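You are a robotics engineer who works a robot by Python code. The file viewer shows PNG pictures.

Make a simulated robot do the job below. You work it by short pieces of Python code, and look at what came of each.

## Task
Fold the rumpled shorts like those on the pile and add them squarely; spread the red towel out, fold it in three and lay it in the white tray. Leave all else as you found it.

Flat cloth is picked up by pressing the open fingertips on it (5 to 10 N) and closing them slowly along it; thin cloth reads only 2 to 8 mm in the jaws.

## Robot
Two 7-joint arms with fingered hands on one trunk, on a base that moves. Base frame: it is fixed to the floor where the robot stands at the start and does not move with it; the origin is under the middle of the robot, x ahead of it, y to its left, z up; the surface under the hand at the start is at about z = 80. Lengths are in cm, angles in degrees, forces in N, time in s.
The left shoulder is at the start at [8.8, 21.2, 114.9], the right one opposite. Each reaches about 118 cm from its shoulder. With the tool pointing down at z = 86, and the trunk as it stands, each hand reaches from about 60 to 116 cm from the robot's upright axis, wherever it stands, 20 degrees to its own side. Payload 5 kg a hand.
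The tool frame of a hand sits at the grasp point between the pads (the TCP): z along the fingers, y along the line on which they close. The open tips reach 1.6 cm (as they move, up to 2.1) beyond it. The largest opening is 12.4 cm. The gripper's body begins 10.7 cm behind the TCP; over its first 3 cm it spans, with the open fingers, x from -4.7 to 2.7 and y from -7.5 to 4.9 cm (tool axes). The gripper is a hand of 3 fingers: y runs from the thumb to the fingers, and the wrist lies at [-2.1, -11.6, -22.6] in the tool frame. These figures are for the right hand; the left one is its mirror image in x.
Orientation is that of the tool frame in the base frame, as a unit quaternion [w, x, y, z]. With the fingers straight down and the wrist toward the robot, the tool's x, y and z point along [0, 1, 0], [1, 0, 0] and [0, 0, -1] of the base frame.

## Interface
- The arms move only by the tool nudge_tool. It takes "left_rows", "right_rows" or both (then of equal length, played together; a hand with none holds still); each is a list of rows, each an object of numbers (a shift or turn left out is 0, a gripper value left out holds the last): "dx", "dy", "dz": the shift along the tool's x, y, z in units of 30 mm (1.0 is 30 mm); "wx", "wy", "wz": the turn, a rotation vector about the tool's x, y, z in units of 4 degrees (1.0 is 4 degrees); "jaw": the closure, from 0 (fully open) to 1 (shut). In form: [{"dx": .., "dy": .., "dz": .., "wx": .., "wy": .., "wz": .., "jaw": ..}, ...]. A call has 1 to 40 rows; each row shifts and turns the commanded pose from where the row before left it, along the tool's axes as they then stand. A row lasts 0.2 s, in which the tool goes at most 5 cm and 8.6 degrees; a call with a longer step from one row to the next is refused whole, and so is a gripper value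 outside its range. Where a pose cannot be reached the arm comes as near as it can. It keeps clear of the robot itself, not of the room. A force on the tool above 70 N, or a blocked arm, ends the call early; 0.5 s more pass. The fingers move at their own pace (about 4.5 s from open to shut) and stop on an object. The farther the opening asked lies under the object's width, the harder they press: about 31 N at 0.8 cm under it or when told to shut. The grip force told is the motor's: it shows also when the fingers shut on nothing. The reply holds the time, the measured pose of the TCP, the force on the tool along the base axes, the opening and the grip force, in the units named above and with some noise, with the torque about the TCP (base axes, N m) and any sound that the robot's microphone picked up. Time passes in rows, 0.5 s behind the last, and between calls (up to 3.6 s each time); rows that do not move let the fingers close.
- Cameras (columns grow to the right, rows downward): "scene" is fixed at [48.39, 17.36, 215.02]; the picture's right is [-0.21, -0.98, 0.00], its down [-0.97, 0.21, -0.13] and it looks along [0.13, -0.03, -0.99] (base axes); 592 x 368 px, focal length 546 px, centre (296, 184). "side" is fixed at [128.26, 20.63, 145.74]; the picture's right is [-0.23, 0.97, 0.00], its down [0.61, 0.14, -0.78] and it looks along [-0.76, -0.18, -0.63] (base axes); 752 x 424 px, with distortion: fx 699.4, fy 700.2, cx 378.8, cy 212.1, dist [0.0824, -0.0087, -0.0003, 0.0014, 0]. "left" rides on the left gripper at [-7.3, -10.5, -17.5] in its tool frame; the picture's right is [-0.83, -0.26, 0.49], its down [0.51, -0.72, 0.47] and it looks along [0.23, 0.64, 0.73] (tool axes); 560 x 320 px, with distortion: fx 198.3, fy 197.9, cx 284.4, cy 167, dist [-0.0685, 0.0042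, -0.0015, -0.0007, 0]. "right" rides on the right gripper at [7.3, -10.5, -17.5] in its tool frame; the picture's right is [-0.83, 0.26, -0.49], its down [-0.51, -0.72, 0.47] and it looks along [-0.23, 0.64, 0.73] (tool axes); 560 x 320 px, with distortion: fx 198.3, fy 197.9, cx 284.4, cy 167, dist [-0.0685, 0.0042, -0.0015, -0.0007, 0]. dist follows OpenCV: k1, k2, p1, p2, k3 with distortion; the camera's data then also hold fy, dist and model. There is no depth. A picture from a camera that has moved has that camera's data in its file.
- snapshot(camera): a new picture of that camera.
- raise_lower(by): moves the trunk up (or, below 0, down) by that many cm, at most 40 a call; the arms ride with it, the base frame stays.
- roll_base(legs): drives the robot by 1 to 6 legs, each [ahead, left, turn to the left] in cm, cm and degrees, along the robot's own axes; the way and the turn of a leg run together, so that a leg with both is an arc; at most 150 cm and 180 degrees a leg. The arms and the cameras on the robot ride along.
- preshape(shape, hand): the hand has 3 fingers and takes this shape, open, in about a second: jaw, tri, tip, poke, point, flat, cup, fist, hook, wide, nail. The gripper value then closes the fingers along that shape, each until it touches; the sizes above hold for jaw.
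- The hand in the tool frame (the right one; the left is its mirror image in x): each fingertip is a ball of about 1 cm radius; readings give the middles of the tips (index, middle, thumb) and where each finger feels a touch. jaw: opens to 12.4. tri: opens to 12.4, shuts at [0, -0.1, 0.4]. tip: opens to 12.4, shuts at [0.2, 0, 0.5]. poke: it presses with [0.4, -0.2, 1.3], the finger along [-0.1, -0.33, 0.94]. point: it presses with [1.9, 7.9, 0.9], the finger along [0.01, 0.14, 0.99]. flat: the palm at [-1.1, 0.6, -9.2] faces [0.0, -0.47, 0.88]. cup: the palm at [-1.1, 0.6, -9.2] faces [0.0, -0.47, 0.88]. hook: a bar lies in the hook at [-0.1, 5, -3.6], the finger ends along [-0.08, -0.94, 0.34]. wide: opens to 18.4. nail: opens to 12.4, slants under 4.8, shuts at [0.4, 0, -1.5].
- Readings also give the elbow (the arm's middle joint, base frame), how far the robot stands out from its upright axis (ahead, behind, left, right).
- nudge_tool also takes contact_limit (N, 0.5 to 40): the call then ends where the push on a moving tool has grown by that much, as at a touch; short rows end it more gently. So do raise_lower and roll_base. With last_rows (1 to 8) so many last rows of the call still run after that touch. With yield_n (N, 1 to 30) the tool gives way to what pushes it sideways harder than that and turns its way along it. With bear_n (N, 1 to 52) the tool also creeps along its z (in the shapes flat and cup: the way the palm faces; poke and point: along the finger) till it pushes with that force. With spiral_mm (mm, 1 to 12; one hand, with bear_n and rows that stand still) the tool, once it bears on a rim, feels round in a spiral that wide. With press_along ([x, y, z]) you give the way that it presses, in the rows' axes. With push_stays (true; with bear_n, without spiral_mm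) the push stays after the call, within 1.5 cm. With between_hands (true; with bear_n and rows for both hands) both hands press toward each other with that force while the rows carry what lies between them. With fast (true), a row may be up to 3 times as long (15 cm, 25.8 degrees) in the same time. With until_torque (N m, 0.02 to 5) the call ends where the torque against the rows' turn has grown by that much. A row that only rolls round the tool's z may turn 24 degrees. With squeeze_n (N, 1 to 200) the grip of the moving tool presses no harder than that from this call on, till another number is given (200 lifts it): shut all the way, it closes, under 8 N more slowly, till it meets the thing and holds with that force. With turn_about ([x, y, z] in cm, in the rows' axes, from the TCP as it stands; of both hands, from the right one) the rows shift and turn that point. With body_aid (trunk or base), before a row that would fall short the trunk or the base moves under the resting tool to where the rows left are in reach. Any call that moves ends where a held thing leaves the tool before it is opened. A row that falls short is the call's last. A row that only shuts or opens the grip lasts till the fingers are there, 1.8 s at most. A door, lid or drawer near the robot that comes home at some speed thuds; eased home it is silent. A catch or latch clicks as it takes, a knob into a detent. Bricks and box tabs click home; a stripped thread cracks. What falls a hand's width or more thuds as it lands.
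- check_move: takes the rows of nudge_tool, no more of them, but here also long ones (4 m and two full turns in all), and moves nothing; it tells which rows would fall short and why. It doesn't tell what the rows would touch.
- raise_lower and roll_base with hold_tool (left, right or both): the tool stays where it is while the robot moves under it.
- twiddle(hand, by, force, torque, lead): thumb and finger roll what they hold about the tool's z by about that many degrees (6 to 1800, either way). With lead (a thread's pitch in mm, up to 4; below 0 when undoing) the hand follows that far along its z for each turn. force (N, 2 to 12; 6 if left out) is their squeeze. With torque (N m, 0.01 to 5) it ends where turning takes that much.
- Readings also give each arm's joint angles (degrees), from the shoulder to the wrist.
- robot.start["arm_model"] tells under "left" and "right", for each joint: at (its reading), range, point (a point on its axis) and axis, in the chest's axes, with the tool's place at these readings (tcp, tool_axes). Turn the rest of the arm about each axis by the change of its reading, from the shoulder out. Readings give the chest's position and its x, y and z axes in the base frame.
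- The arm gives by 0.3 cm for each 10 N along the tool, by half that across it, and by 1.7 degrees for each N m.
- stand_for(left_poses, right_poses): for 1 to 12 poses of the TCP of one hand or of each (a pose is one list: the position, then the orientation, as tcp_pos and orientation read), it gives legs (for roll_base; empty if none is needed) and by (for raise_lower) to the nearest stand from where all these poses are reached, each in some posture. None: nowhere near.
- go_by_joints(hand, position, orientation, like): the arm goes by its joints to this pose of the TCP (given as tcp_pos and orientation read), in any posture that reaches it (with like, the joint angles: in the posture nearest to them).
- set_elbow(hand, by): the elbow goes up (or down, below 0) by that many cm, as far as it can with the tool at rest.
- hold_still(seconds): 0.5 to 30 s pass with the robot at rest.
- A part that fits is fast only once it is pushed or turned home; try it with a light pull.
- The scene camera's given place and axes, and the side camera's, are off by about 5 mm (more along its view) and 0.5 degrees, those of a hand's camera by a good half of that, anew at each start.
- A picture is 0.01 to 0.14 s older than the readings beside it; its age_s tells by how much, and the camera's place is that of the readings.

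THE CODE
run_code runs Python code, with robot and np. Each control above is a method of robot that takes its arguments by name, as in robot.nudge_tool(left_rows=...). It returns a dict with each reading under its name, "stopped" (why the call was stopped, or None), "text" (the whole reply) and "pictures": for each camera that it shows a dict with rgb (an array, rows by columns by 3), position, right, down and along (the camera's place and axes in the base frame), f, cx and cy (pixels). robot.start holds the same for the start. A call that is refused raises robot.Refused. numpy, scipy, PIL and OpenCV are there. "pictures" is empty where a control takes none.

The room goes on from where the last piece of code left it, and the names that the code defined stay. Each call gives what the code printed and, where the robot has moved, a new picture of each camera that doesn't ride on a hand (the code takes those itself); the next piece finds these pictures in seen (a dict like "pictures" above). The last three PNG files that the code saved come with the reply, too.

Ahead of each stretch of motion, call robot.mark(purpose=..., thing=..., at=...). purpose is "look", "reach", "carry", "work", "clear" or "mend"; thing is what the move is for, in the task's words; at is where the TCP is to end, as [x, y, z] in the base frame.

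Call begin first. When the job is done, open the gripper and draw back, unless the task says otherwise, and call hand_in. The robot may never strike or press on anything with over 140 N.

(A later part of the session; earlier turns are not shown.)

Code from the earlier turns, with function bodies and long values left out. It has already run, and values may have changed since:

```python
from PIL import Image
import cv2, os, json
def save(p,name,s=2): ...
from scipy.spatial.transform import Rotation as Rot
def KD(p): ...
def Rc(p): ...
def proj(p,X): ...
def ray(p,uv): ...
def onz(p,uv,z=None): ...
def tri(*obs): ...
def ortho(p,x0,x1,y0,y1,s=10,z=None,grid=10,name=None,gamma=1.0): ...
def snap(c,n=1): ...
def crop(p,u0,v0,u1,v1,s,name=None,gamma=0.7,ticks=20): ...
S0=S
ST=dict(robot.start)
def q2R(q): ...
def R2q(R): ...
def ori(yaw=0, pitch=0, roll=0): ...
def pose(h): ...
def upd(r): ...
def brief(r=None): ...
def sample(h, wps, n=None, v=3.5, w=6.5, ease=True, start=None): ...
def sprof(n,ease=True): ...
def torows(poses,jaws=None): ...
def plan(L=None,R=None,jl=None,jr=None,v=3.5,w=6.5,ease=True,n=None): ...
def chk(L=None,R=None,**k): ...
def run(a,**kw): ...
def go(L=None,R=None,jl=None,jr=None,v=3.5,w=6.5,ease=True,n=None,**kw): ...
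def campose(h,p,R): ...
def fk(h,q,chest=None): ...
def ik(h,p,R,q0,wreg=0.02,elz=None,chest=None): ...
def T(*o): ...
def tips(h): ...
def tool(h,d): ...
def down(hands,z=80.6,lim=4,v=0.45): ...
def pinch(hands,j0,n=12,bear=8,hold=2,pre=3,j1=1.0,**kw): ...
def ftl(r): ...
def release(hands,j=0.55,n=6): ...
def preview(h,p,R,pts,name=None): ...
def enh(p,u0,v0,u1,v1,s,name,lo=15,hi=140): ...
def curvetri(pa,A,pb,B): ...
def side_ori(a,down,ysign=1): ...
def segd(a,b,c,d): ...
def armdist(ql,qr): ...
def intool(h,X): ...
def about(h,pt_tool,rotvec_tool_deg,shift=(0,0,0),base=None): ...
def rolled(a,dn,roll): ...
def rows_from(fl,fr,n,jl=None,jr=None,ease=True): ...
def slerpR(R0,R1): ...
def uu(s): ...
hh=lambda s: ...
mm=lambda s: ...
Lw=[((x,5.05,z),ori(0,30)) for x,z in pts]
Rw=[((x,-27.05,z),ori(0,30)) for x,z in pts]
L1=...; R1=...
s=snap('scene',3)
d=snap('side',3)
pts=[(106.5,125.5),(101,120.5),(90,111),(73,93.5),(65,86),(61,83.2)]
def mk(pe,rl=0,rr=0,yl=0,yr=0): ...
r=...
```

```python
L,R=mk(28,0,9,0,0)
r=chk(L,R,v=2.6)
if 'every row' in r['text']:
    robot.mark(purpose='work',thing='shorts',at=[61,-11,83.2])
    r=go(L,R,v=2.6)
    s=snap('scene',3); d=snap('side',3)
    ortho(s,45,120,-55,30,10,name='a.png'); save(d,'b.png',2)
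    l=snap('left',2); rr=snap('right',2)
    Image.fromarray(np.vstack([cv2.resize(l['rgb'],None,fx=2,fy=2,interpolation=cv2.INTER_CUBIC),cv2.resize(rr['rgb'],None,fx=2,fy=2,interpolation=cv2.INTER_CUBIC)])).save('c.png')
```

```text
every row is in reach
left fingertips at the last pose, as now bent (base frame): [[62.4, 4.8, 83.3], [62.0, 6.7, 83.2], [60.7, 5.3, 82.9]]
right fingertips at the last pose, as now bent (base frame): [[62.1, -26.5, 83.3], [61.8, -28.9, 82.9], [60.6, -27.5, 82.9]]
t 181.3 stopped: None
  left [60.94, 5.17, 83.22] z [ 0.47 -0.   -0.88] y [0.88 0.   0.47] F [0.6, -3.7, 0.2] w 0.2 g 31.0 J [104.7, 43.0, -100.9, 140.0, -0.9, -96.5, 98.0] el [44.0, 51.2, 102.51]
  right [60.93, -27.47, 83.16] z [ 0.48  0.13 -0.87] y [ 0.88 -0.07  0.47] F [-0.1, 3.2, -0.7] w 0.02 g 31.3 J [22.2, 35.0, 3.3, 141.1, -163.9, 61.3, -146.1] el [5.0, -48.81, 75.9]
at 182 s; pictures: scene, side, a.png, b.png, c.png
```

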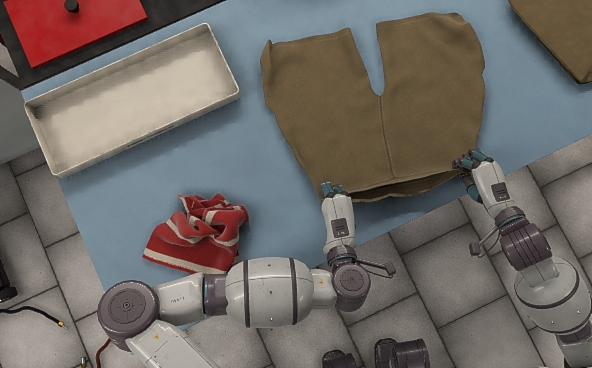

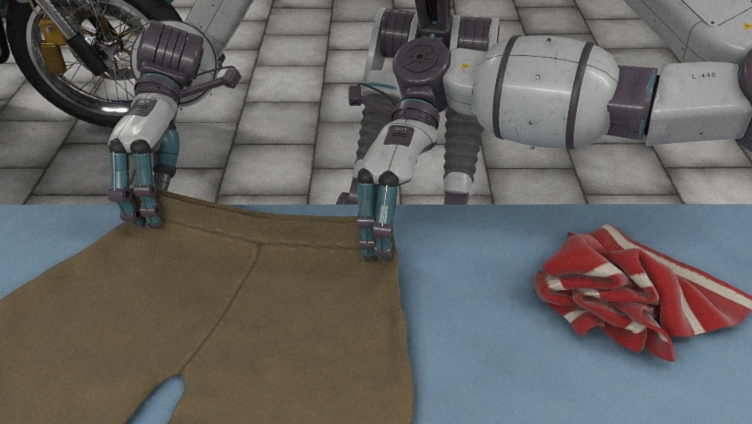

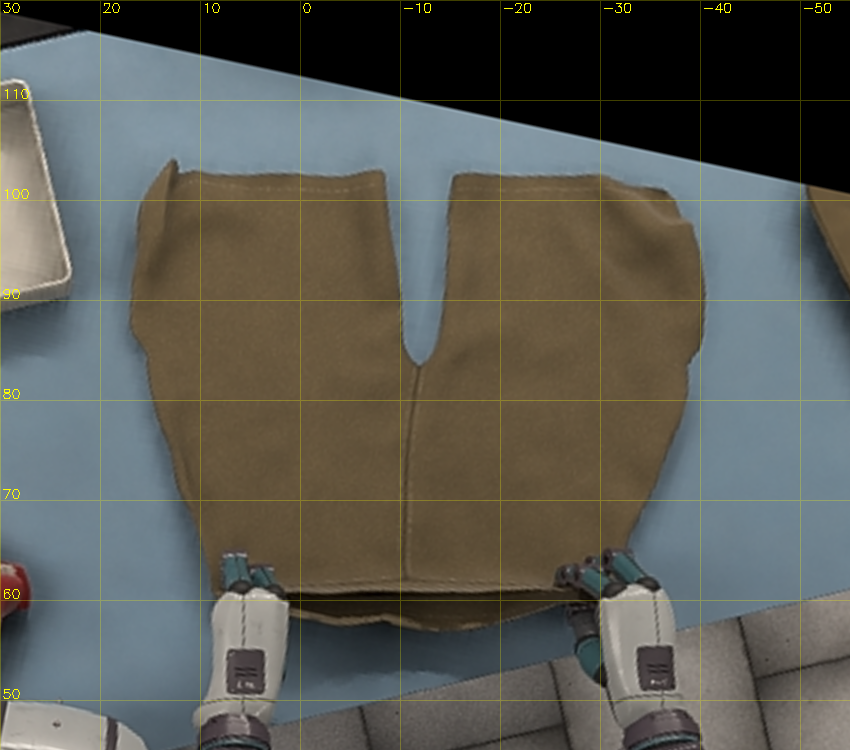

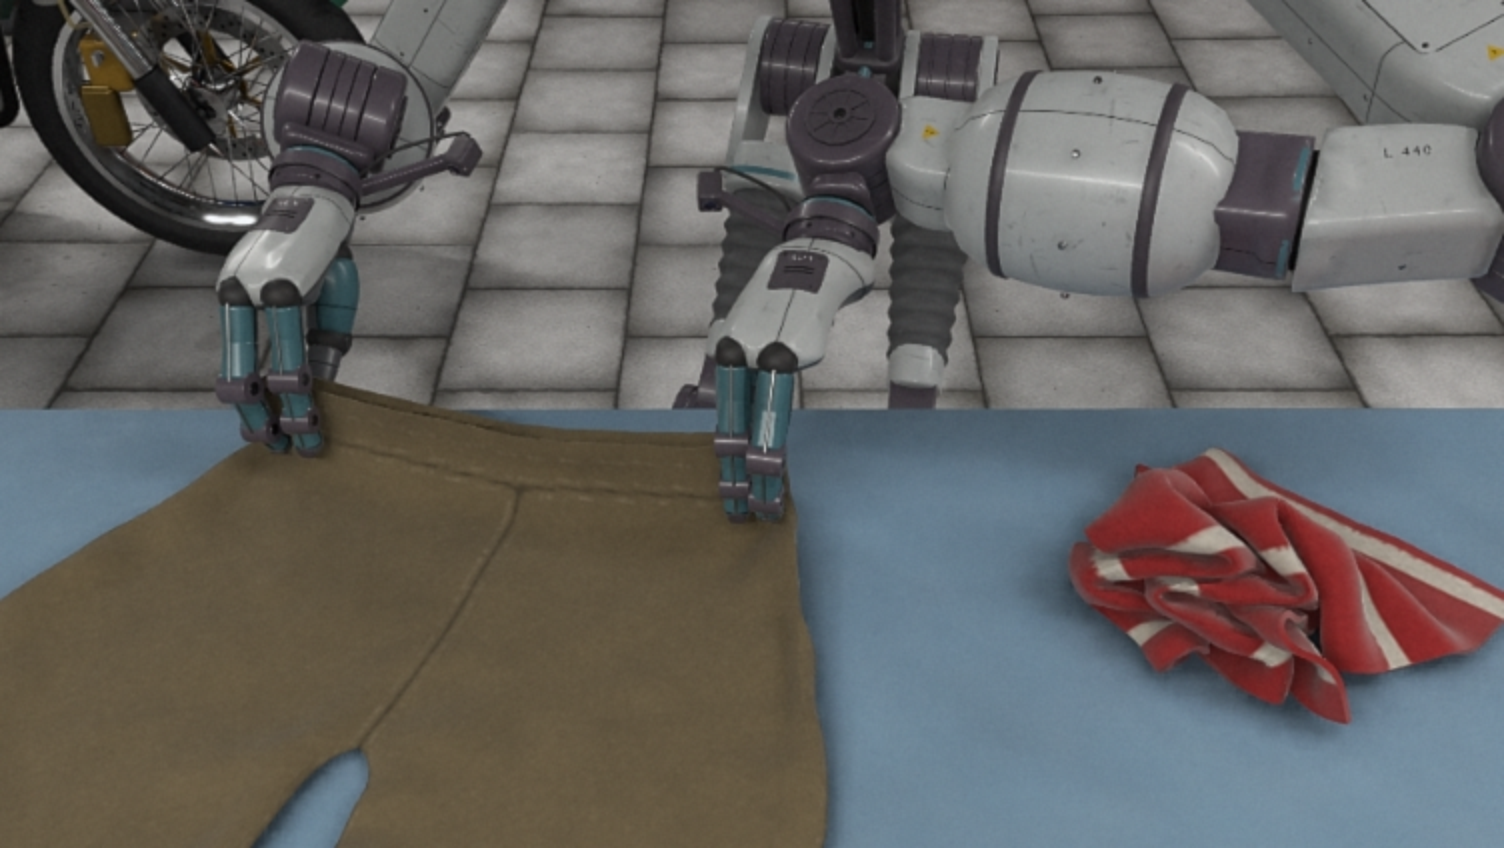

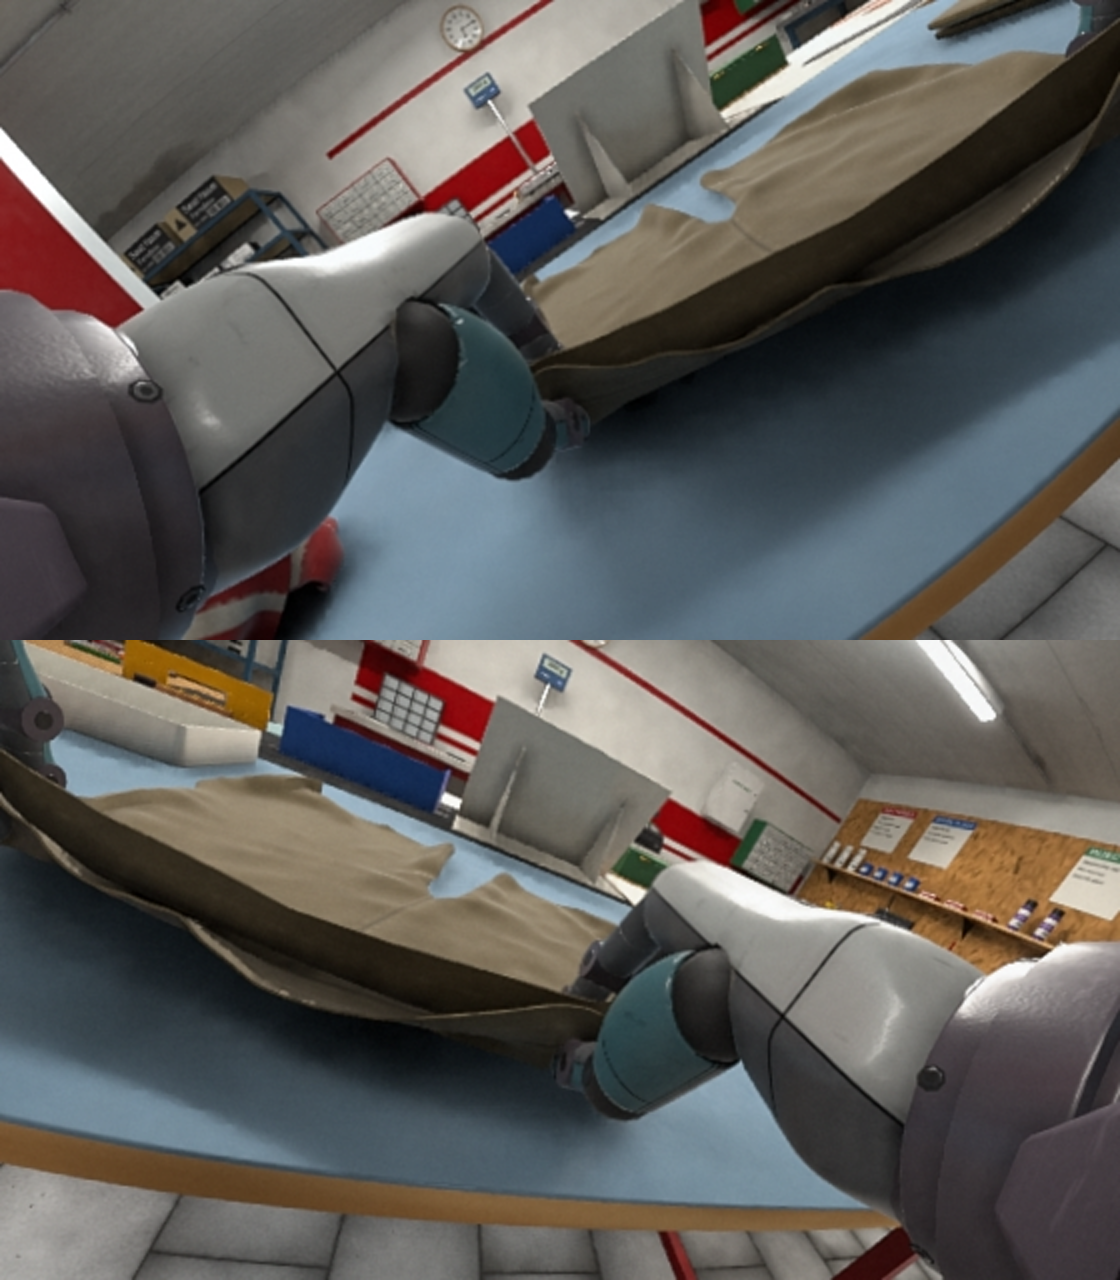

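```python
s=snap('scene',8); l=snap('left',6); rr=snap('right',6)
a=enh(s,245,25,325,135,7,'t.png',20,150) if False else crop(s,245,25,325,135,7,gamma=0.8)
b=crop(s,420,0,500,110,7,gamma=0.8)
Image.fromarray(np.hstack([a,b])).save('a.png')
print(proj(l,np.array([[101,14,81],[101,-37,81]])),proj(rr,np.array([[101,14,81],[101,-37,81]])))
a=crop(l,380,5,520,75,8,gamma=0.9); b=crop(rr,60,45,200,115,8,gamma=0.9)
Image.fromarray(np.vstack([a,b])).save('b.png')
```

```text
[[263.66418497 146.66588282]
 [421.89539159  44.89236506]] [[144.4096605   70.06720719]
 [310.71934836 145.43175098]]
at 182 s; pictures: a.png, b.png
```

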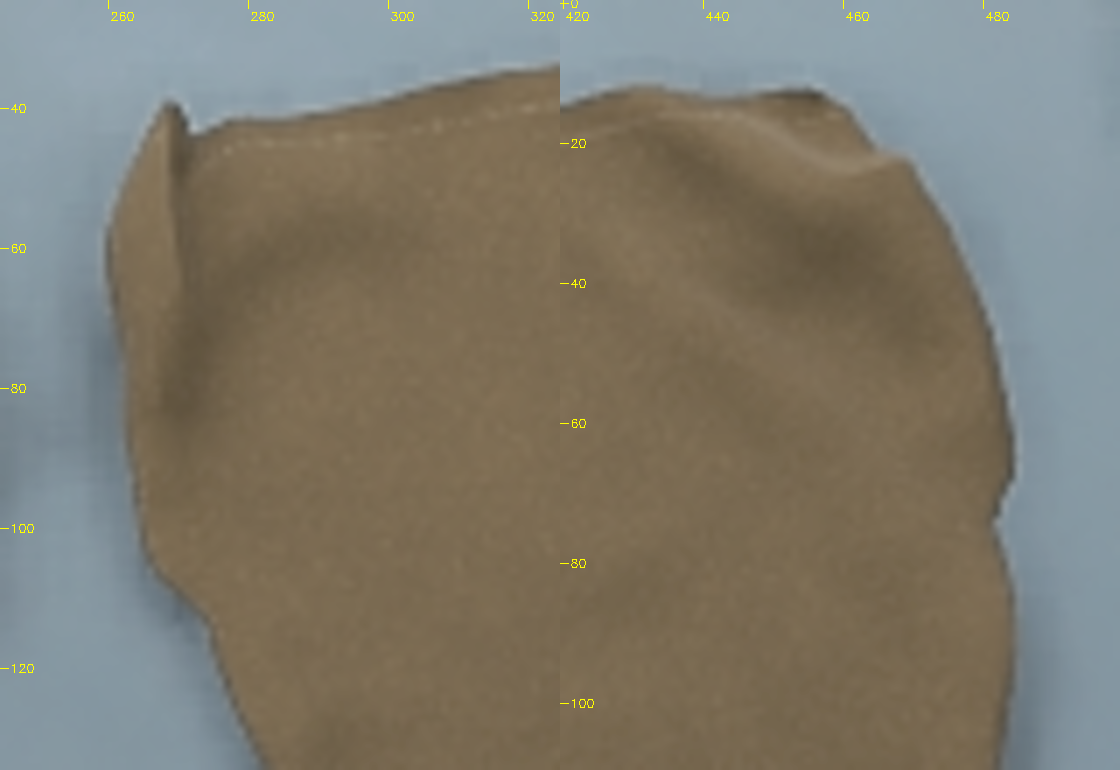

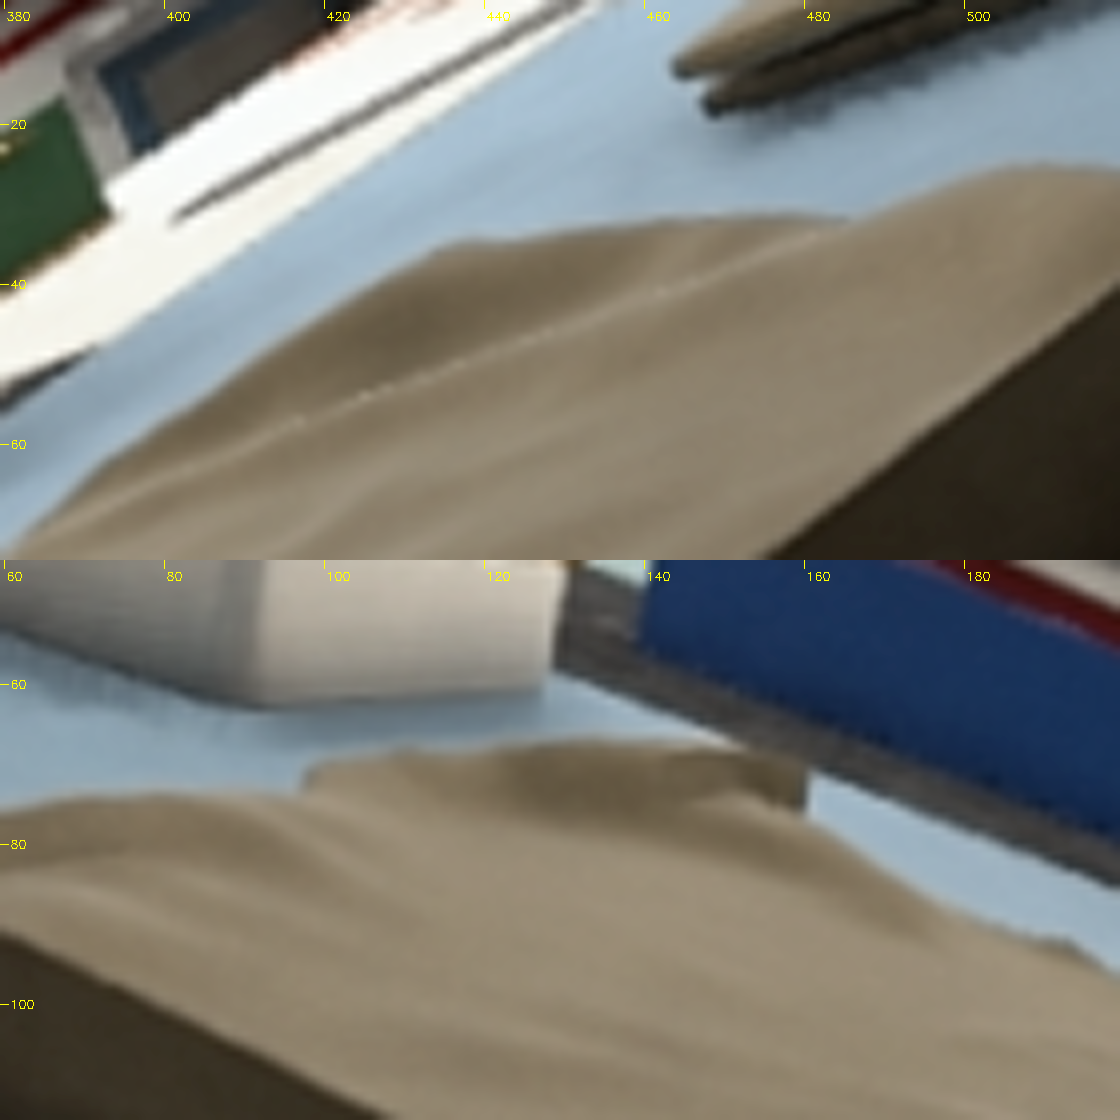

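```python
def oz(z,y):
    z=np.array(z,float); z/=np.linalg.norm(z); y=np.array(y,float); y-=z*(y@z); y/=np.linalg.norm(y); return np.stack([np.cross(y,z),y,z],1)
qL=ST['left_joint angles']
def Lori(t,tm=35,te=40):
    # t 0..1: spin about the fingers' axis, which leans forward
    tilt=np.interp(t,[0,.5,1],[28,tm,te])
    return ori(0,tilt)@Rot.from_euler('z',180*t,degrees=True).as_matrix()
for tm,te in [(35,40),(45,50),(55,60)]:
    q=qL; print(tm,te)
    for t in np.linspace(0,1,7):
        th=np.pi*t; p=np.array([61,-11.15+16.3*np.cos(th),83+14*np.sin(th)])
        q,e1,e2,el=ik('left',p,Lori(t,tm,te),q); print('  ',round(t,2),q,e1,e2,el,fk('left',q)[2][5].round(0))
print('right')
for yaw,tf in [(90,25),(70,20),(90,35),(60,0)]:
  for q0 in ([140,40,-90,60,60,-60,20],[60,44,10,70,-40,-60,-30],[60,44,10,70,40,-60,60],[140,40,-90,60,-115,47,-135]):
    R=Rot.from_euler('y',-tf,degrees=True).as_matrix()@ori(yaw,0)
    print(yaw,tf,ik('right',np.array([98,13,82.5]),R,q0))
```

```text
35 40
   0.0 [ 105.   43. -101.  140.   -1.  -97.   98.] 0.0 0.0 [ 44.  51. 102.] [40.  7. 98.]
   0.17 [ 119.   48. -103.  143.    9.  -75.   75.] 0.0 0.0 [ 43.  54. 111.] [ 42.  11. 105.]
   0.33 [ 134.   43. -106.  139.   28.  -56.   50.] 0.0 0.0 [ 45.  51. 121.] [ 45.   8. 112.]
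   0.5 [ 147.   30. -112.  129.   51.  -40.   22.] 0.01 0.0 [ 49.  42. 131.] [ 50.   0. 117.]
   0.67 [ 146.   17. -109.  116.   81.  -41.  -23.] 0.01 0.1 [ 52.  32. 132.] [ 54. -10. 118.]
   0.83 [ 140.    4. -107.  102.   96.  -54.  -59.] 0.0 0.0 [ 55.  21. 128.] [ 56. -21. 115.]
   1.0 [ 136.   -8. -111.   92.  100.  -67.  -85.] 0.0 0.0 [ 55.  12. 124.] [ 55. -30. 108.]
45 50
   0.0 [ 105.   43. -101.  140.   -1.  -97.   98.] 0.0 0.0 [ 44.  51. 102.] [40.  7. 98.]
   0.17 [ 118.   48. -105.  144.    4.  -76.   76.] 0.0 0.0 [ 43.  54. 111.] [ 41.  11. 104.]
   0.33 [ 133.   43. -109.  141.   17.  -60.   53.] 0.0 0.0 [ 46.  51. 120.] [ 44.   8. 110.]
   0.5 [ 147.   29. -115.  133.   34.  -46.   31.] 0.0 0.0 [ 49.  41. 131.] [ 47.   1. 114.]
   0.67 [ 159.   10. -122.  121.   62.  -31.   -0.] 0.01 0.1 [ 49.  26. 141.] [ 50. -10. 116.]
   0.83 [ 151.   -2. -118.  107.   89.  -43.  -47.] 0.01 0.1 [ 52.  17. 136.] [ 52. -22. 113.]
   1.0 [ 146.  -13. -120.   96.   97.  -57.  -75.] 0.0 0.0 [ 52.   7. 131.] [ 52. -30. 107.]
55 60
   0.0 [ 105.   43. -101.  140.   -1.  -97.   98.] 0.0 0.0 [ 44.  51. 102.] [40.  7. 98.]
   0.17 [ 117.   47. -106.  144.   -1.  -78.   77.] 0.0 0.0 [ 43.  54. 110.] [ 40.  10. 103.]
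   0.33 [ 131.   42. -111.  143.    7.  -64.   55.] 0.0 0.0 [ 46.  51. 119.] [ 42.   8. 108.]
   0.5 [ 145.   27. -116.  137.   20.  -55.   35.] 0.0 0.0 [ 50.  40. 130.] [ 43.   0. 112.]
   0.67 [ 158.    8. -123.  125.   43.  -40.   13.] 0.0 0.0 [ 49.  25. 141.] [ 46. -10. 114.]
   0.83 [ 159.   -8. -124.  112.   74.  -39.  -29.] 0.01 0.1 [ 48.  12. 141.] [ 47. -21. 111.]
   1.0 [ 152.  -19. -126.  100.   89.  -52.  -62.] 0.0 0.0 [ 48.   3. 135.] [ 48. -30. 104.]
right
90 25 (array([109.,  10., -76.,  54.,  89., -50., -62.]), 0.01, 0.1, array([ 55., -26., 104.]))
90 25 (array([ 89., -18.,   2.,  53.,  20., -81., -86.]), 0.0, 0.0, array([48., -6., 92.]))
90 25 (array([ 94.,  -1., -35.,  54.,  53., -69., -70.]), 0.01, 0.1, array([ 52., -18.,  94.]))
90 25 (array([ 138.,   -1., -147.,   55., -164.,  -25., -110.]), 0.13, 2.7, array([ 56., -19., 124.]))
70 20 (array([111.,  12., -83.,  59.,  83., -41., -33.]), 0.01, 0.1, array([ 55., -28., 106.]))
70 20 (array([ 85., -18.,   1.,  59.,  17., -75., -65.]), 0.0, 0.0, array([47., -6., 90.]))
70 20 (array([ 92.,   1., -38.,  59.,  48., -63., -45.]), 0.01, 0.1, array([ 51., -20.,  92.]))
70 20 (array([ 138.,    5., -138.,   68.,  -91.,    4., -172.]), 0.86, 8.3, array([ 56., -23., 124.]))
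90 35 (array([111.,  14., -85.,  63.,  83., -38., -56.]), 0.01, 0.1, array([ 55., -29., 105.]))
90 35 (array([ 82., -15.,  -7.,  63.,  25., -74., -86.]), 0.0, 0.0, array([46., -9., 88.]))
90 35 (array([ 91.,   4., -41.,  63.,  52., -60., -68.]), 0.01, 0.1, array([ 51., -22.,  92.]))
90 35 (array([ 140.,   -0., -147.,   63., -156.,  -13., -123.]), 0.01, 0.1, array([ 55., -19., 126.]))
60 0 (array([111.,   4., -75.,  40.,  89., -57., -30.]), 0.02, 0.1, array([ 56., -21., 106.]))
60 0 (array([ 97., -21.,  16.,  40.,   5., -80., -53.]), 0.01, 0.0, array([51., -5., 99.]))
60 0 (array([ 99.,  -7., -27.,  40.,  45., -73., -38.]), 0.02, 0.1, array([ 53., -14.,  98.]))
60 0 (array([ 127.,   10., -113.,   63.,  -90.,   31., -172.]), 1.72, 15.1, array([ 56., -26., 117.]))
at 182 s; pictures: none, as the robot has not moved
```

```python
robot.mark(purpose='work',thing='shorts',at=[51,-11,83.2])
r=upd(robot.roll_base(legs=[[-10,0,0]])); brief(r); print(ST['robot x, y, heading'],ST['chest position'])
s=snap('scene',6); d=snap('side',4)
ortho(s,40,110,-55,30,12,name='a.png'); save(d,'b.png',2)
l=snap('left',4); rr=snap('right',4)
Image.fromarray(np.vstack([cv2.resize(l['rgb'],None,fx=2,fy=2,interpolation=cv2.INTER_CUBIC),cv2.resize(rr['rgb'],None,fx=2,fy=2,interpolation=cv2.INTER_CUBIC)])).save('c.png')
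```

```text
t 183.6 stopped: None
  left [51.02, 5.24, 83.16] z [ 0.47  0.   -0.88] y [0.88 0.   0.47] F [0.4, -3.1, -0.1] w 0.2 g 30.7 J [104.7, 42.9, -100.8, 139.9, -0.8, -96.6, 97.9] el [34.0, 51.21, 102.49]
  right [51.04, -27.32, 83.15] z [ 0.47  0.13 -0.87] y [ 0.88 -0.07  0.47] F [-0.2, 2.9, -0.7] w 0.02 g 31.1 J [22.4, 35.1, 3.2, 141.1, -163.9, 61.4, -145.9] el [-4.81, -48.81, 75.9]
[-10.01, 0.12, 0.1] [-2.87, 0.01, 116.01]
at 184 s; pictures: scene, side, a.png, b.png, c.png
```

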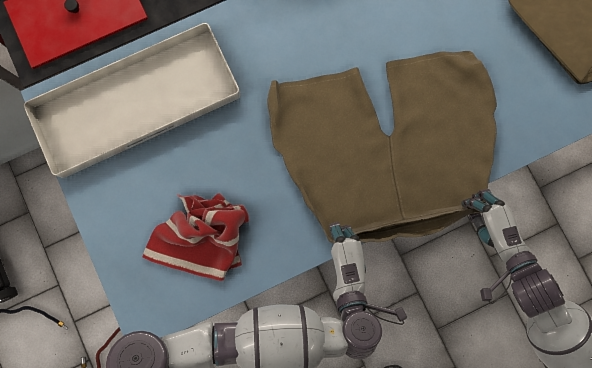

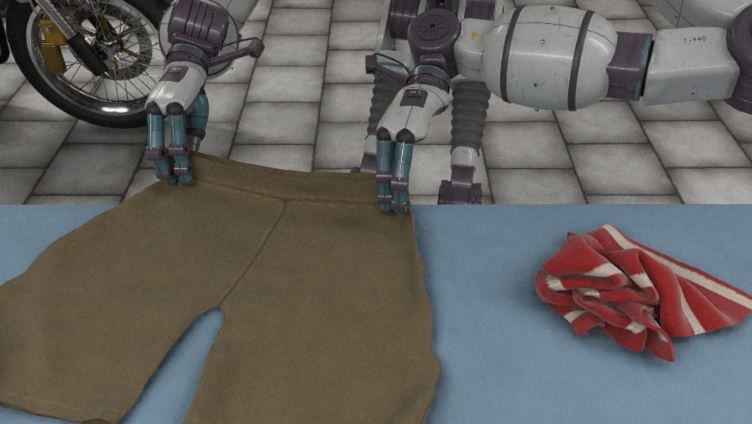

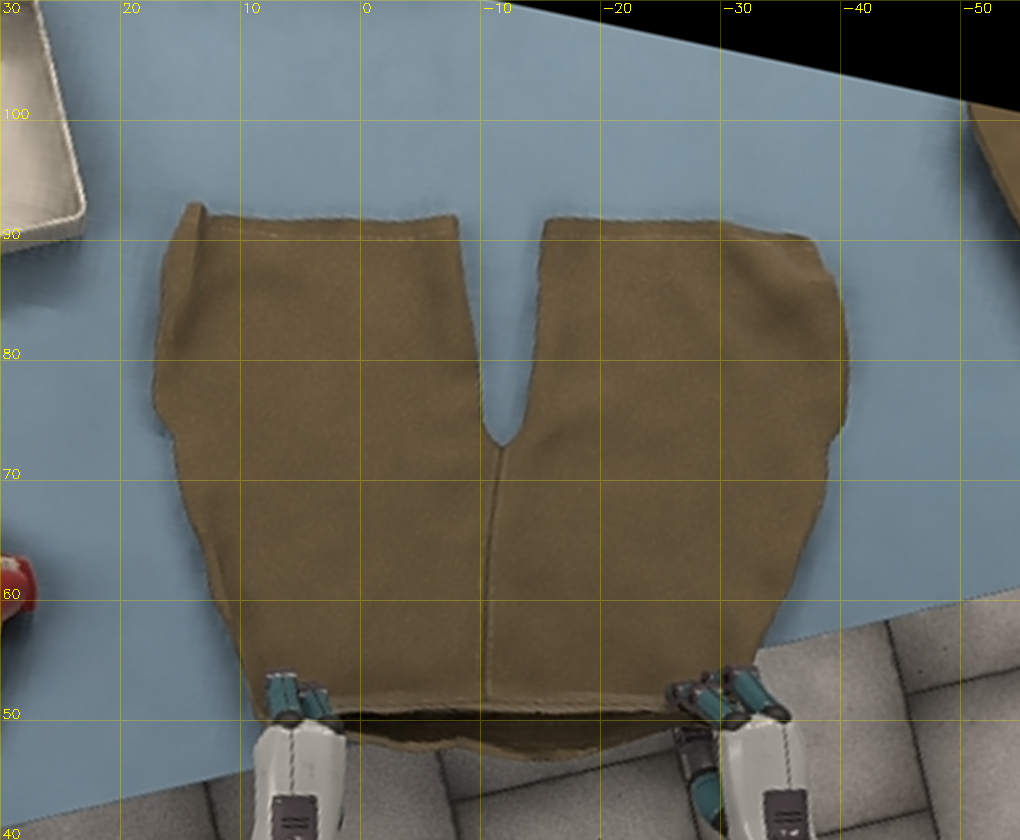

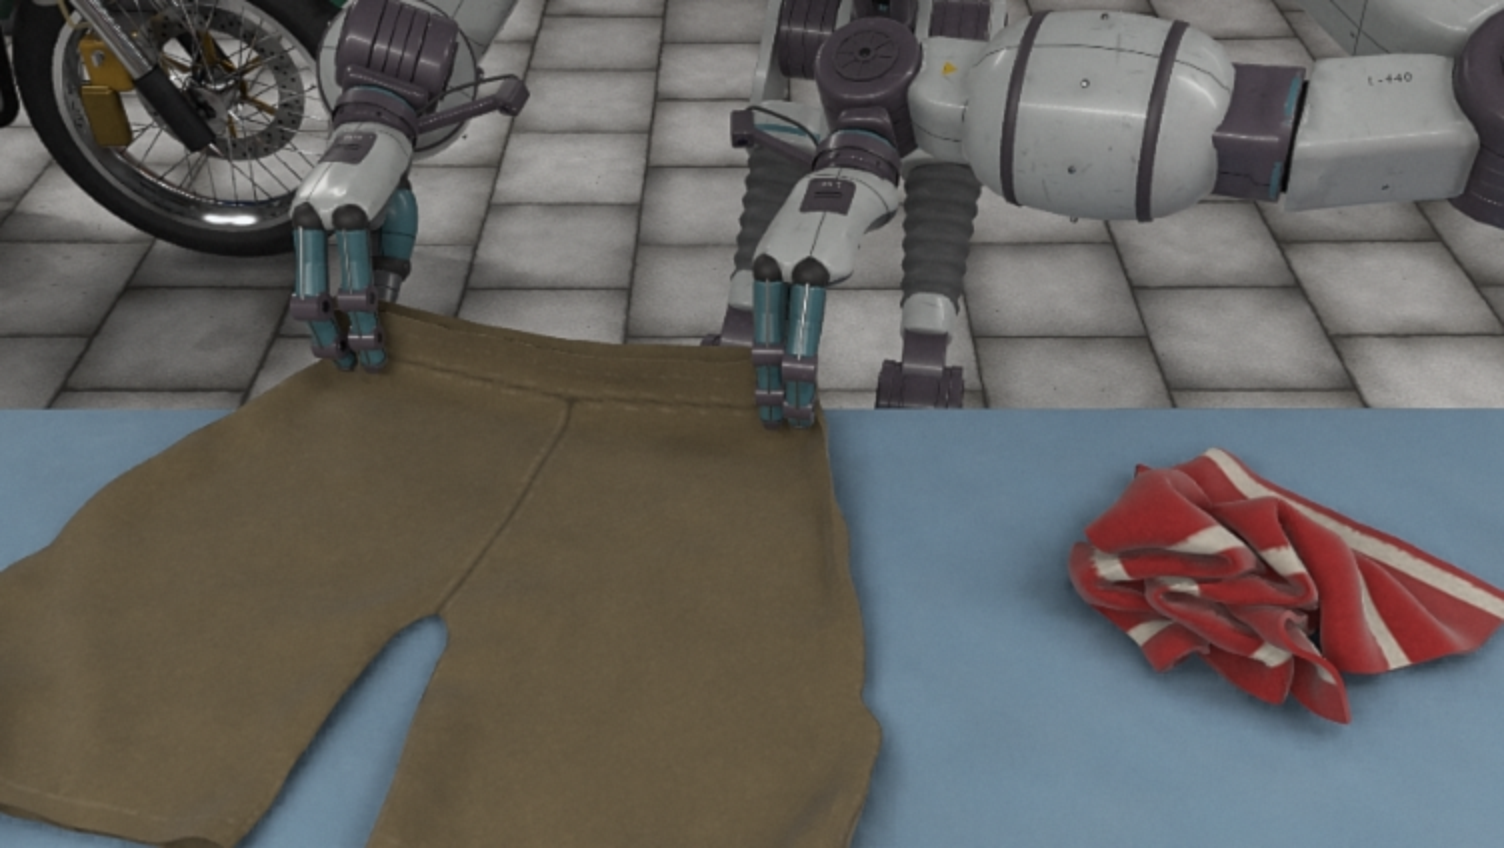

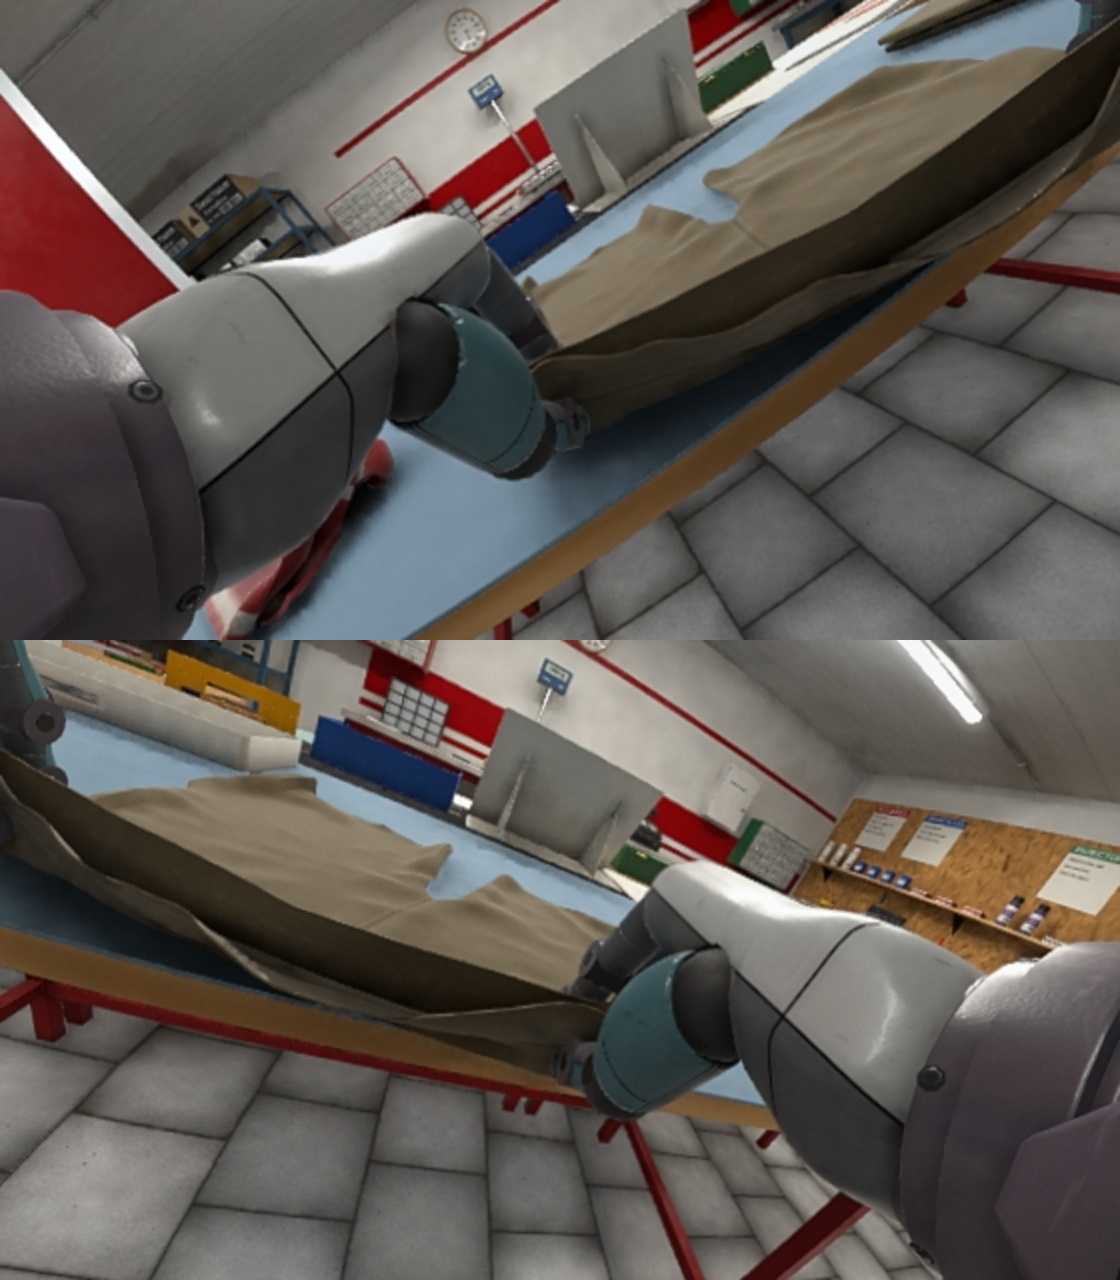

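```python
Sa=s; Da=d
a=crop(s,255,70,315,170,7,gamma=0.8); b=crop(rr,80,55,180,105,7,gamma=0.9); c=crop(d,370,330,470,424,7,gamma=.8)
W=np.zeros((max(a.shape[0],b.shape[0]+c.shape[0]),a.shape[1]+700,3),np.uint8); W[:a.shape[0],:a.shape[1]]=a; W[:b.shape[0],a.shape[1]:]=b; W[b.shape[0]:b.shape[0]+c.shape[0],a.shape[1]:]=c
Image.fromarray(W).save('a.png')
Rw=[((51,-28,82.6),ori(0,27,10)),((51.5,-33,84),ori(0,24,13)),((57,-35,95),ori(0,15,15))]
r=chk(None,Rw,jr=0.5,v=2.5)
```

```text
every row is in reach
right fingertips at the last pose, as now bent (base frame): [[58.1, -34.1, 95.0], [57.9, -36.4, 94.4], [56.6, -35.1, 94.8]]
at 184 s; pictures: scene, side, a.png
```

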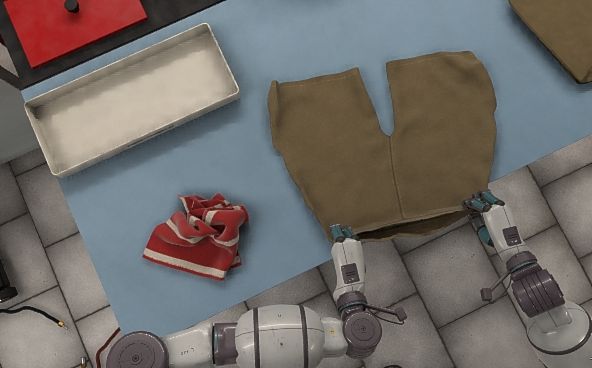

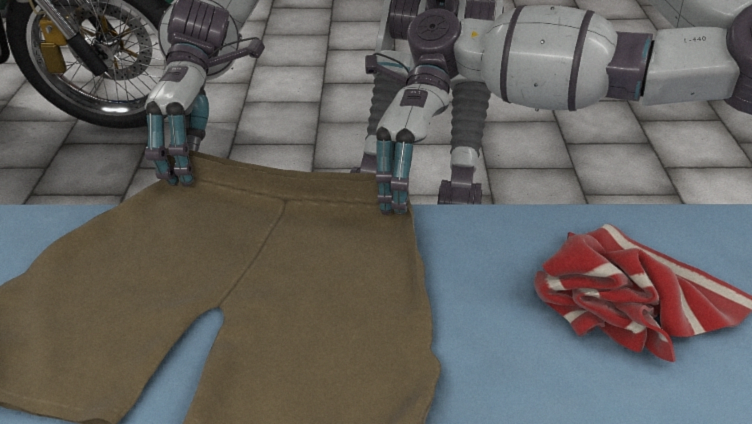

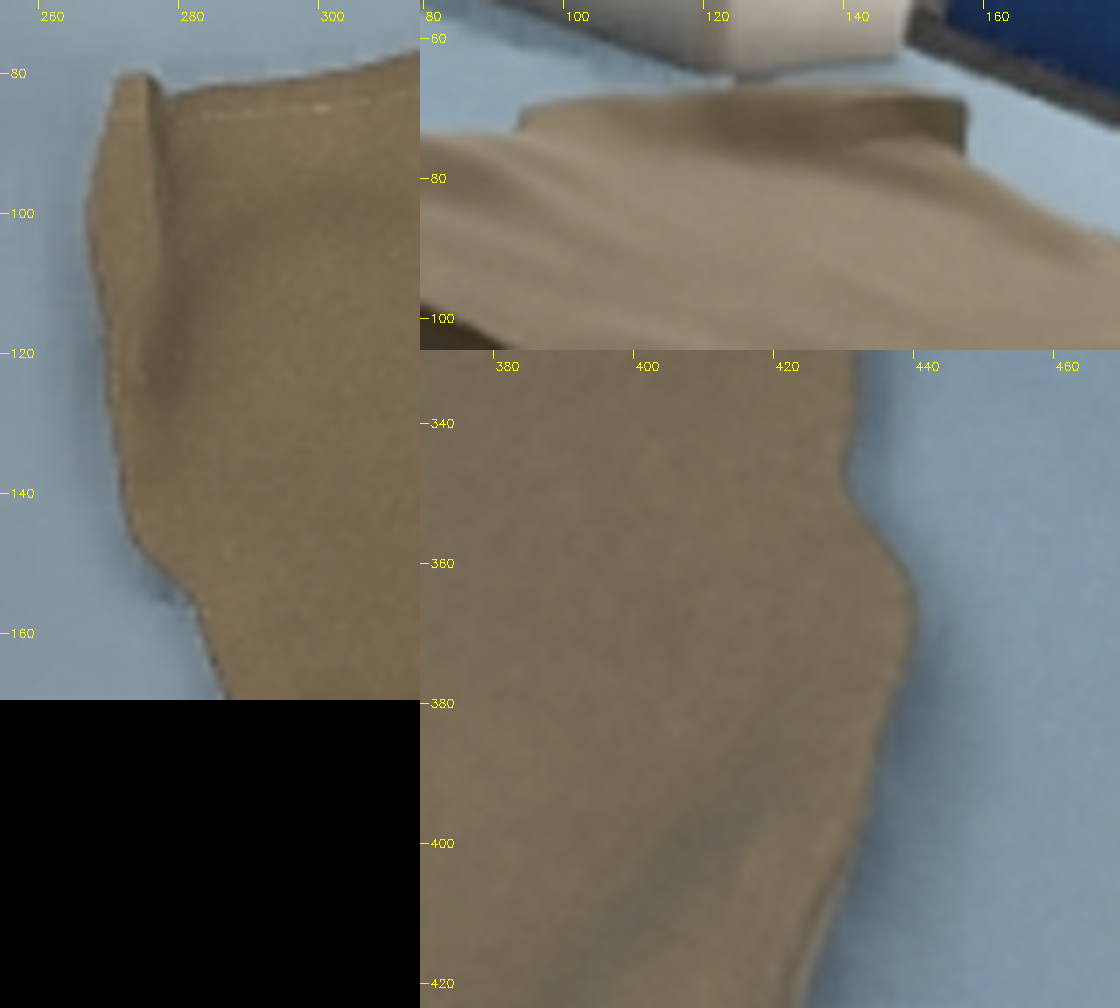

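```python
print(T((s,(275.5,80)),(rr,(157,69))))
for uv in [(276,90),(277,100),(275,110),(273,125)]:
    for z in (82,83,84,85):
        X=onz(s,uv,z); print(uv,np.round(X,1),proj(rr,np.array([X]))[0].round(1))
Rg=Rot.from_euler('y',-22,degrees=True).as_matrix()@ori(85,0)
print(ik('right',np.array([87,11,91]),Rg,[111,12,-83,59,83,-41,-33]))
print(ik('right',np.array([88,13.5,82]),Rg,[111,12,-83,59,83,-41,-33]))
robot.mark(purpose='clear',thing='shorts',at=[57,-35,95])
a=plan(None,Rw,jr=0.5,v=2.5)
a['right_rows']=[{'jaw':0.5}]*3+a['right_rows']
r=run(a); brief(r)
s=snap('scene',4); d=snap('side',4)
ortho(s,40,110,-55,30,12,name='a.png'); save(d,'b.png',2)
```

```text
(array([92.7, 12.7, 82.1]), array([0.66, 0.66]))
(276, 90) [89.8 13.6 82. ] [144.4  67.1]
(276, 90) [89.5 13.7 83. ] [144.2  63.3]
(276, 90) [89.2 13.7 84. ] [144.1  59.3]
(276, 90) [88.9 13.7 85. ] [144.   55.2]
(277, 100) [87.2 13.9 82. ] [136.9  66.3]
(277, 100) [86.9 13.9 83. ] [136.7  62.2]
(277, 100) [86.6 14.  84. ] [136.6  58.1]
(277, 100) [86.3 14.  85. ] [136.4  53.9]
(275, 110) [84.8 14.9 82. ] [126.4  64.2]
(275, 110) [84.5 15.  83. ] [126.2  60. ]
(275, 110) [84.2 15.  84. ] [126.   55.6]
(275, 110) [84. 15. 85.] [125.8  51.2]
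(273, 125) [81.1 16.2 82. ] [110.   61.2]
(273, 125) [80.9 16.2 83. ] [109.7  56.7]
(273, 125) [80.6 16.2 84. ] [109.4  52. ]
(273, 125) [80.4 16.2 85. ] [109.2  47.3]
(array([115.,  14., -78.,  60.,  92., -53., -52.]), 0.0, 0.0, array([ 46., -29., 109.]))
(array([110.,   9., -79.,  53.,  91., -48., -57.]), 0.0, 0.0, array([ 46., -25., 105.]))
t 187.5 stopped: None
  left [50.94, 5.21, 83.22] z [ 0.47 -0.   -0.88] y [0.88 0.   0.47] F [0.3, -0.6, -0.1] w 0.2 g 30.7 J [104.6, 42.8, -100.8, 139.9, -0.7, -96.7, 97.9] el [34.0, 51.21, 102.49]
  right [56.88, -35.04, 95.04] z [ 0.26  0.25 -0.93] y [ 0.97 -0.07  0.25] F [-0.4, 0.1, 0.1] w 6.01 g 0.1 J [44.0, 54.0, 5.8, 129.2, -129.2, 74.9, -141.7] el [7.71, -60.09, 88.3]
at 189 s; pictures: scene, side, a.png, b.png
```

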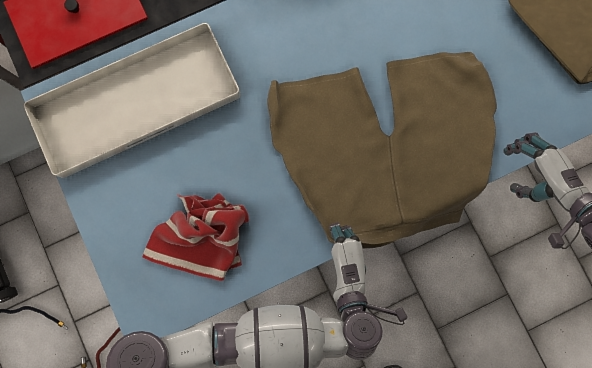

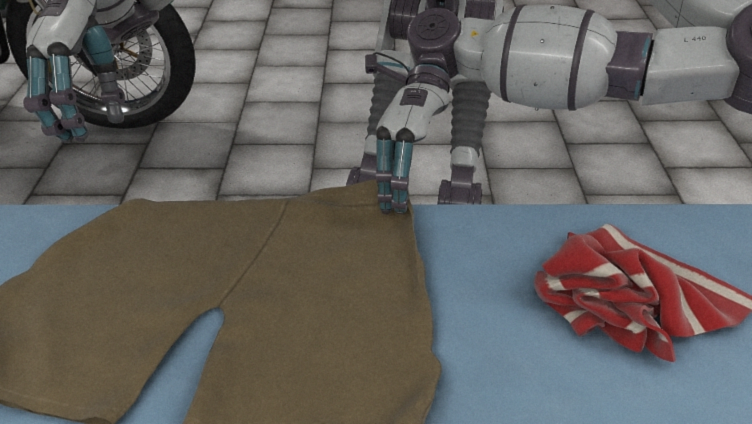

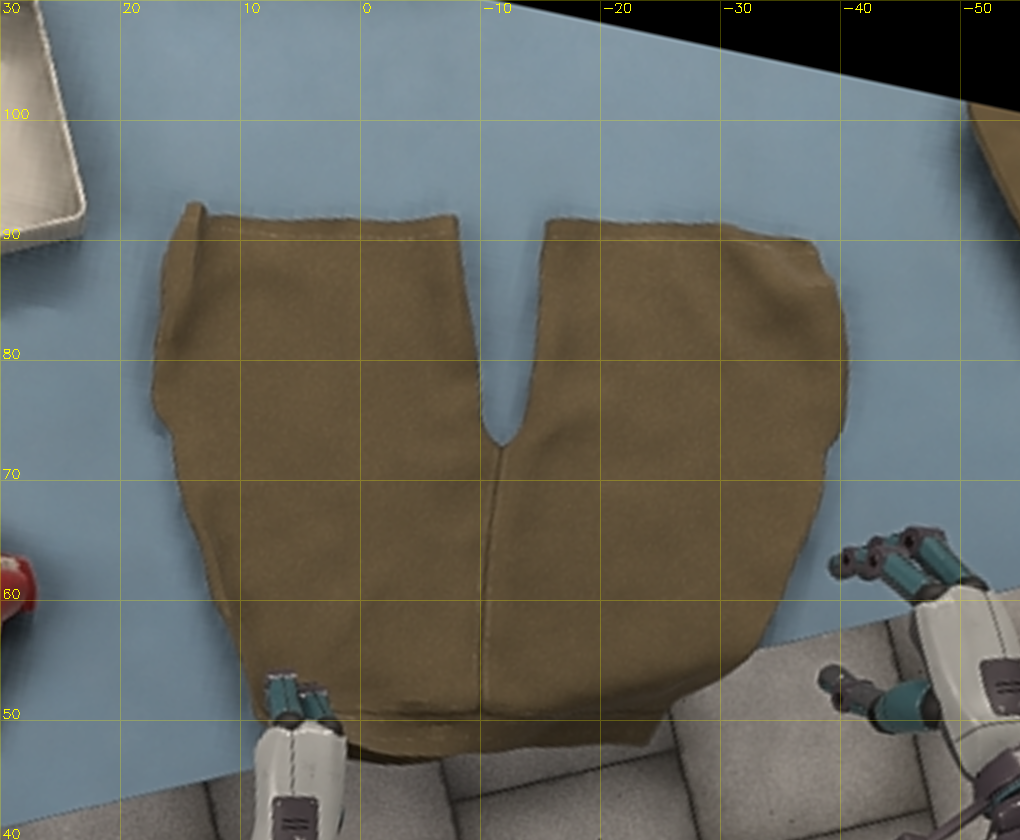

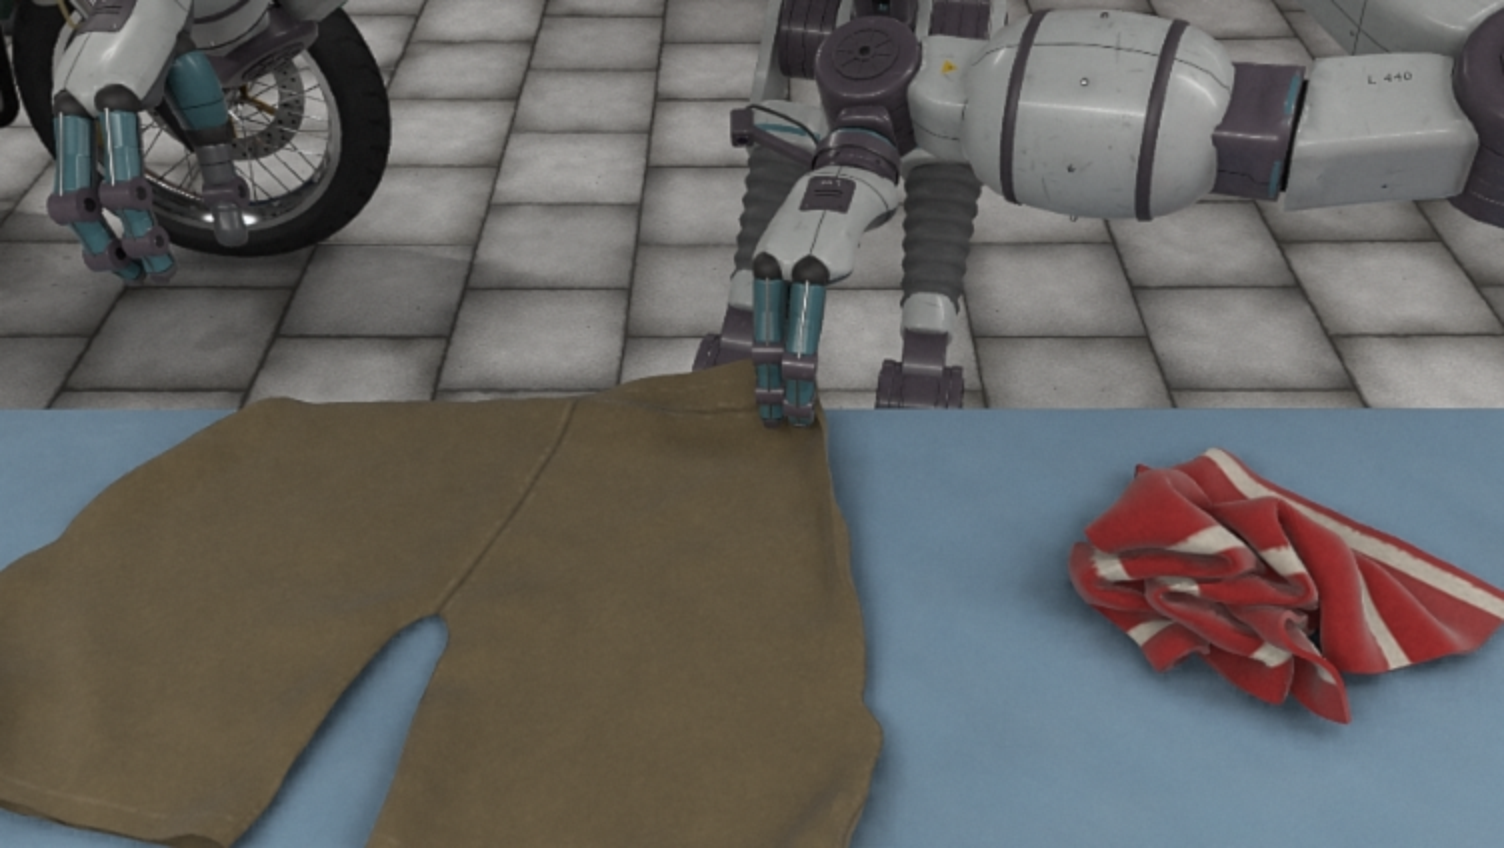

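```python
Rg=Rot.from_euler('y',-15,degrees=True).as_matrix()@ori(83,0)
q,e1,e2,el=ik('right',np.array([87.5,12,90]),Rg,[111,12,-83,59,83,-41,-33]); print(q,e1,e2,el)
print(ik('right',np.array([88.5,13.5,81.8]),Rg,q))
robot.mark(purpose='reach',thing='shorts',at=[87.5,12,90])
r=upd(robot.go_by_joints(hand='right',position=[87.5,12,90],orientation=[float(x) for x in R2q(Rg)],like=[float(x) for x in q])); brief(r)
rr=snap('right',6); l=snap('left',4); s=snap('scene',4)
save(rr,'a.png',2); save(l,'b.png',2)
```

```text
[115.   9. -76.  50.  95. -58. -53.] 0.0 0.0 [ 46. -25. 109.]
(array([110.,   5., -76.,  43.,  95., -54., -59.]), 0.0, 0.0, array([ 46., -22., 105.]))
t 196.1 stopped: None
  left [50.94, 5.22, 83.23] z [ 0.47 -0.   -0.88] y [0.88 0.   0.47] F [0.2, -0.8, 0.1] w 0.2 g 30.9 J [104.7, 42.8, -100.7, 139.9, -0.7, -96.7, 97.9] el [34.0, 51.21, 102.49]
  right [87.44, 11.94, 90.04] z [ 0.26  0.   -0.97] y [0.12 0.99 0.03] F [-0.3, 0.1, -0.3] w 6.01 g 0.1 J [114.4, 9.2, -74.3, 50.6, 93.7, -58.6, -53.1] el [46.2, -25.31, 108.71]
at 197 s; pictures: scene, side, a.png, b.png
```

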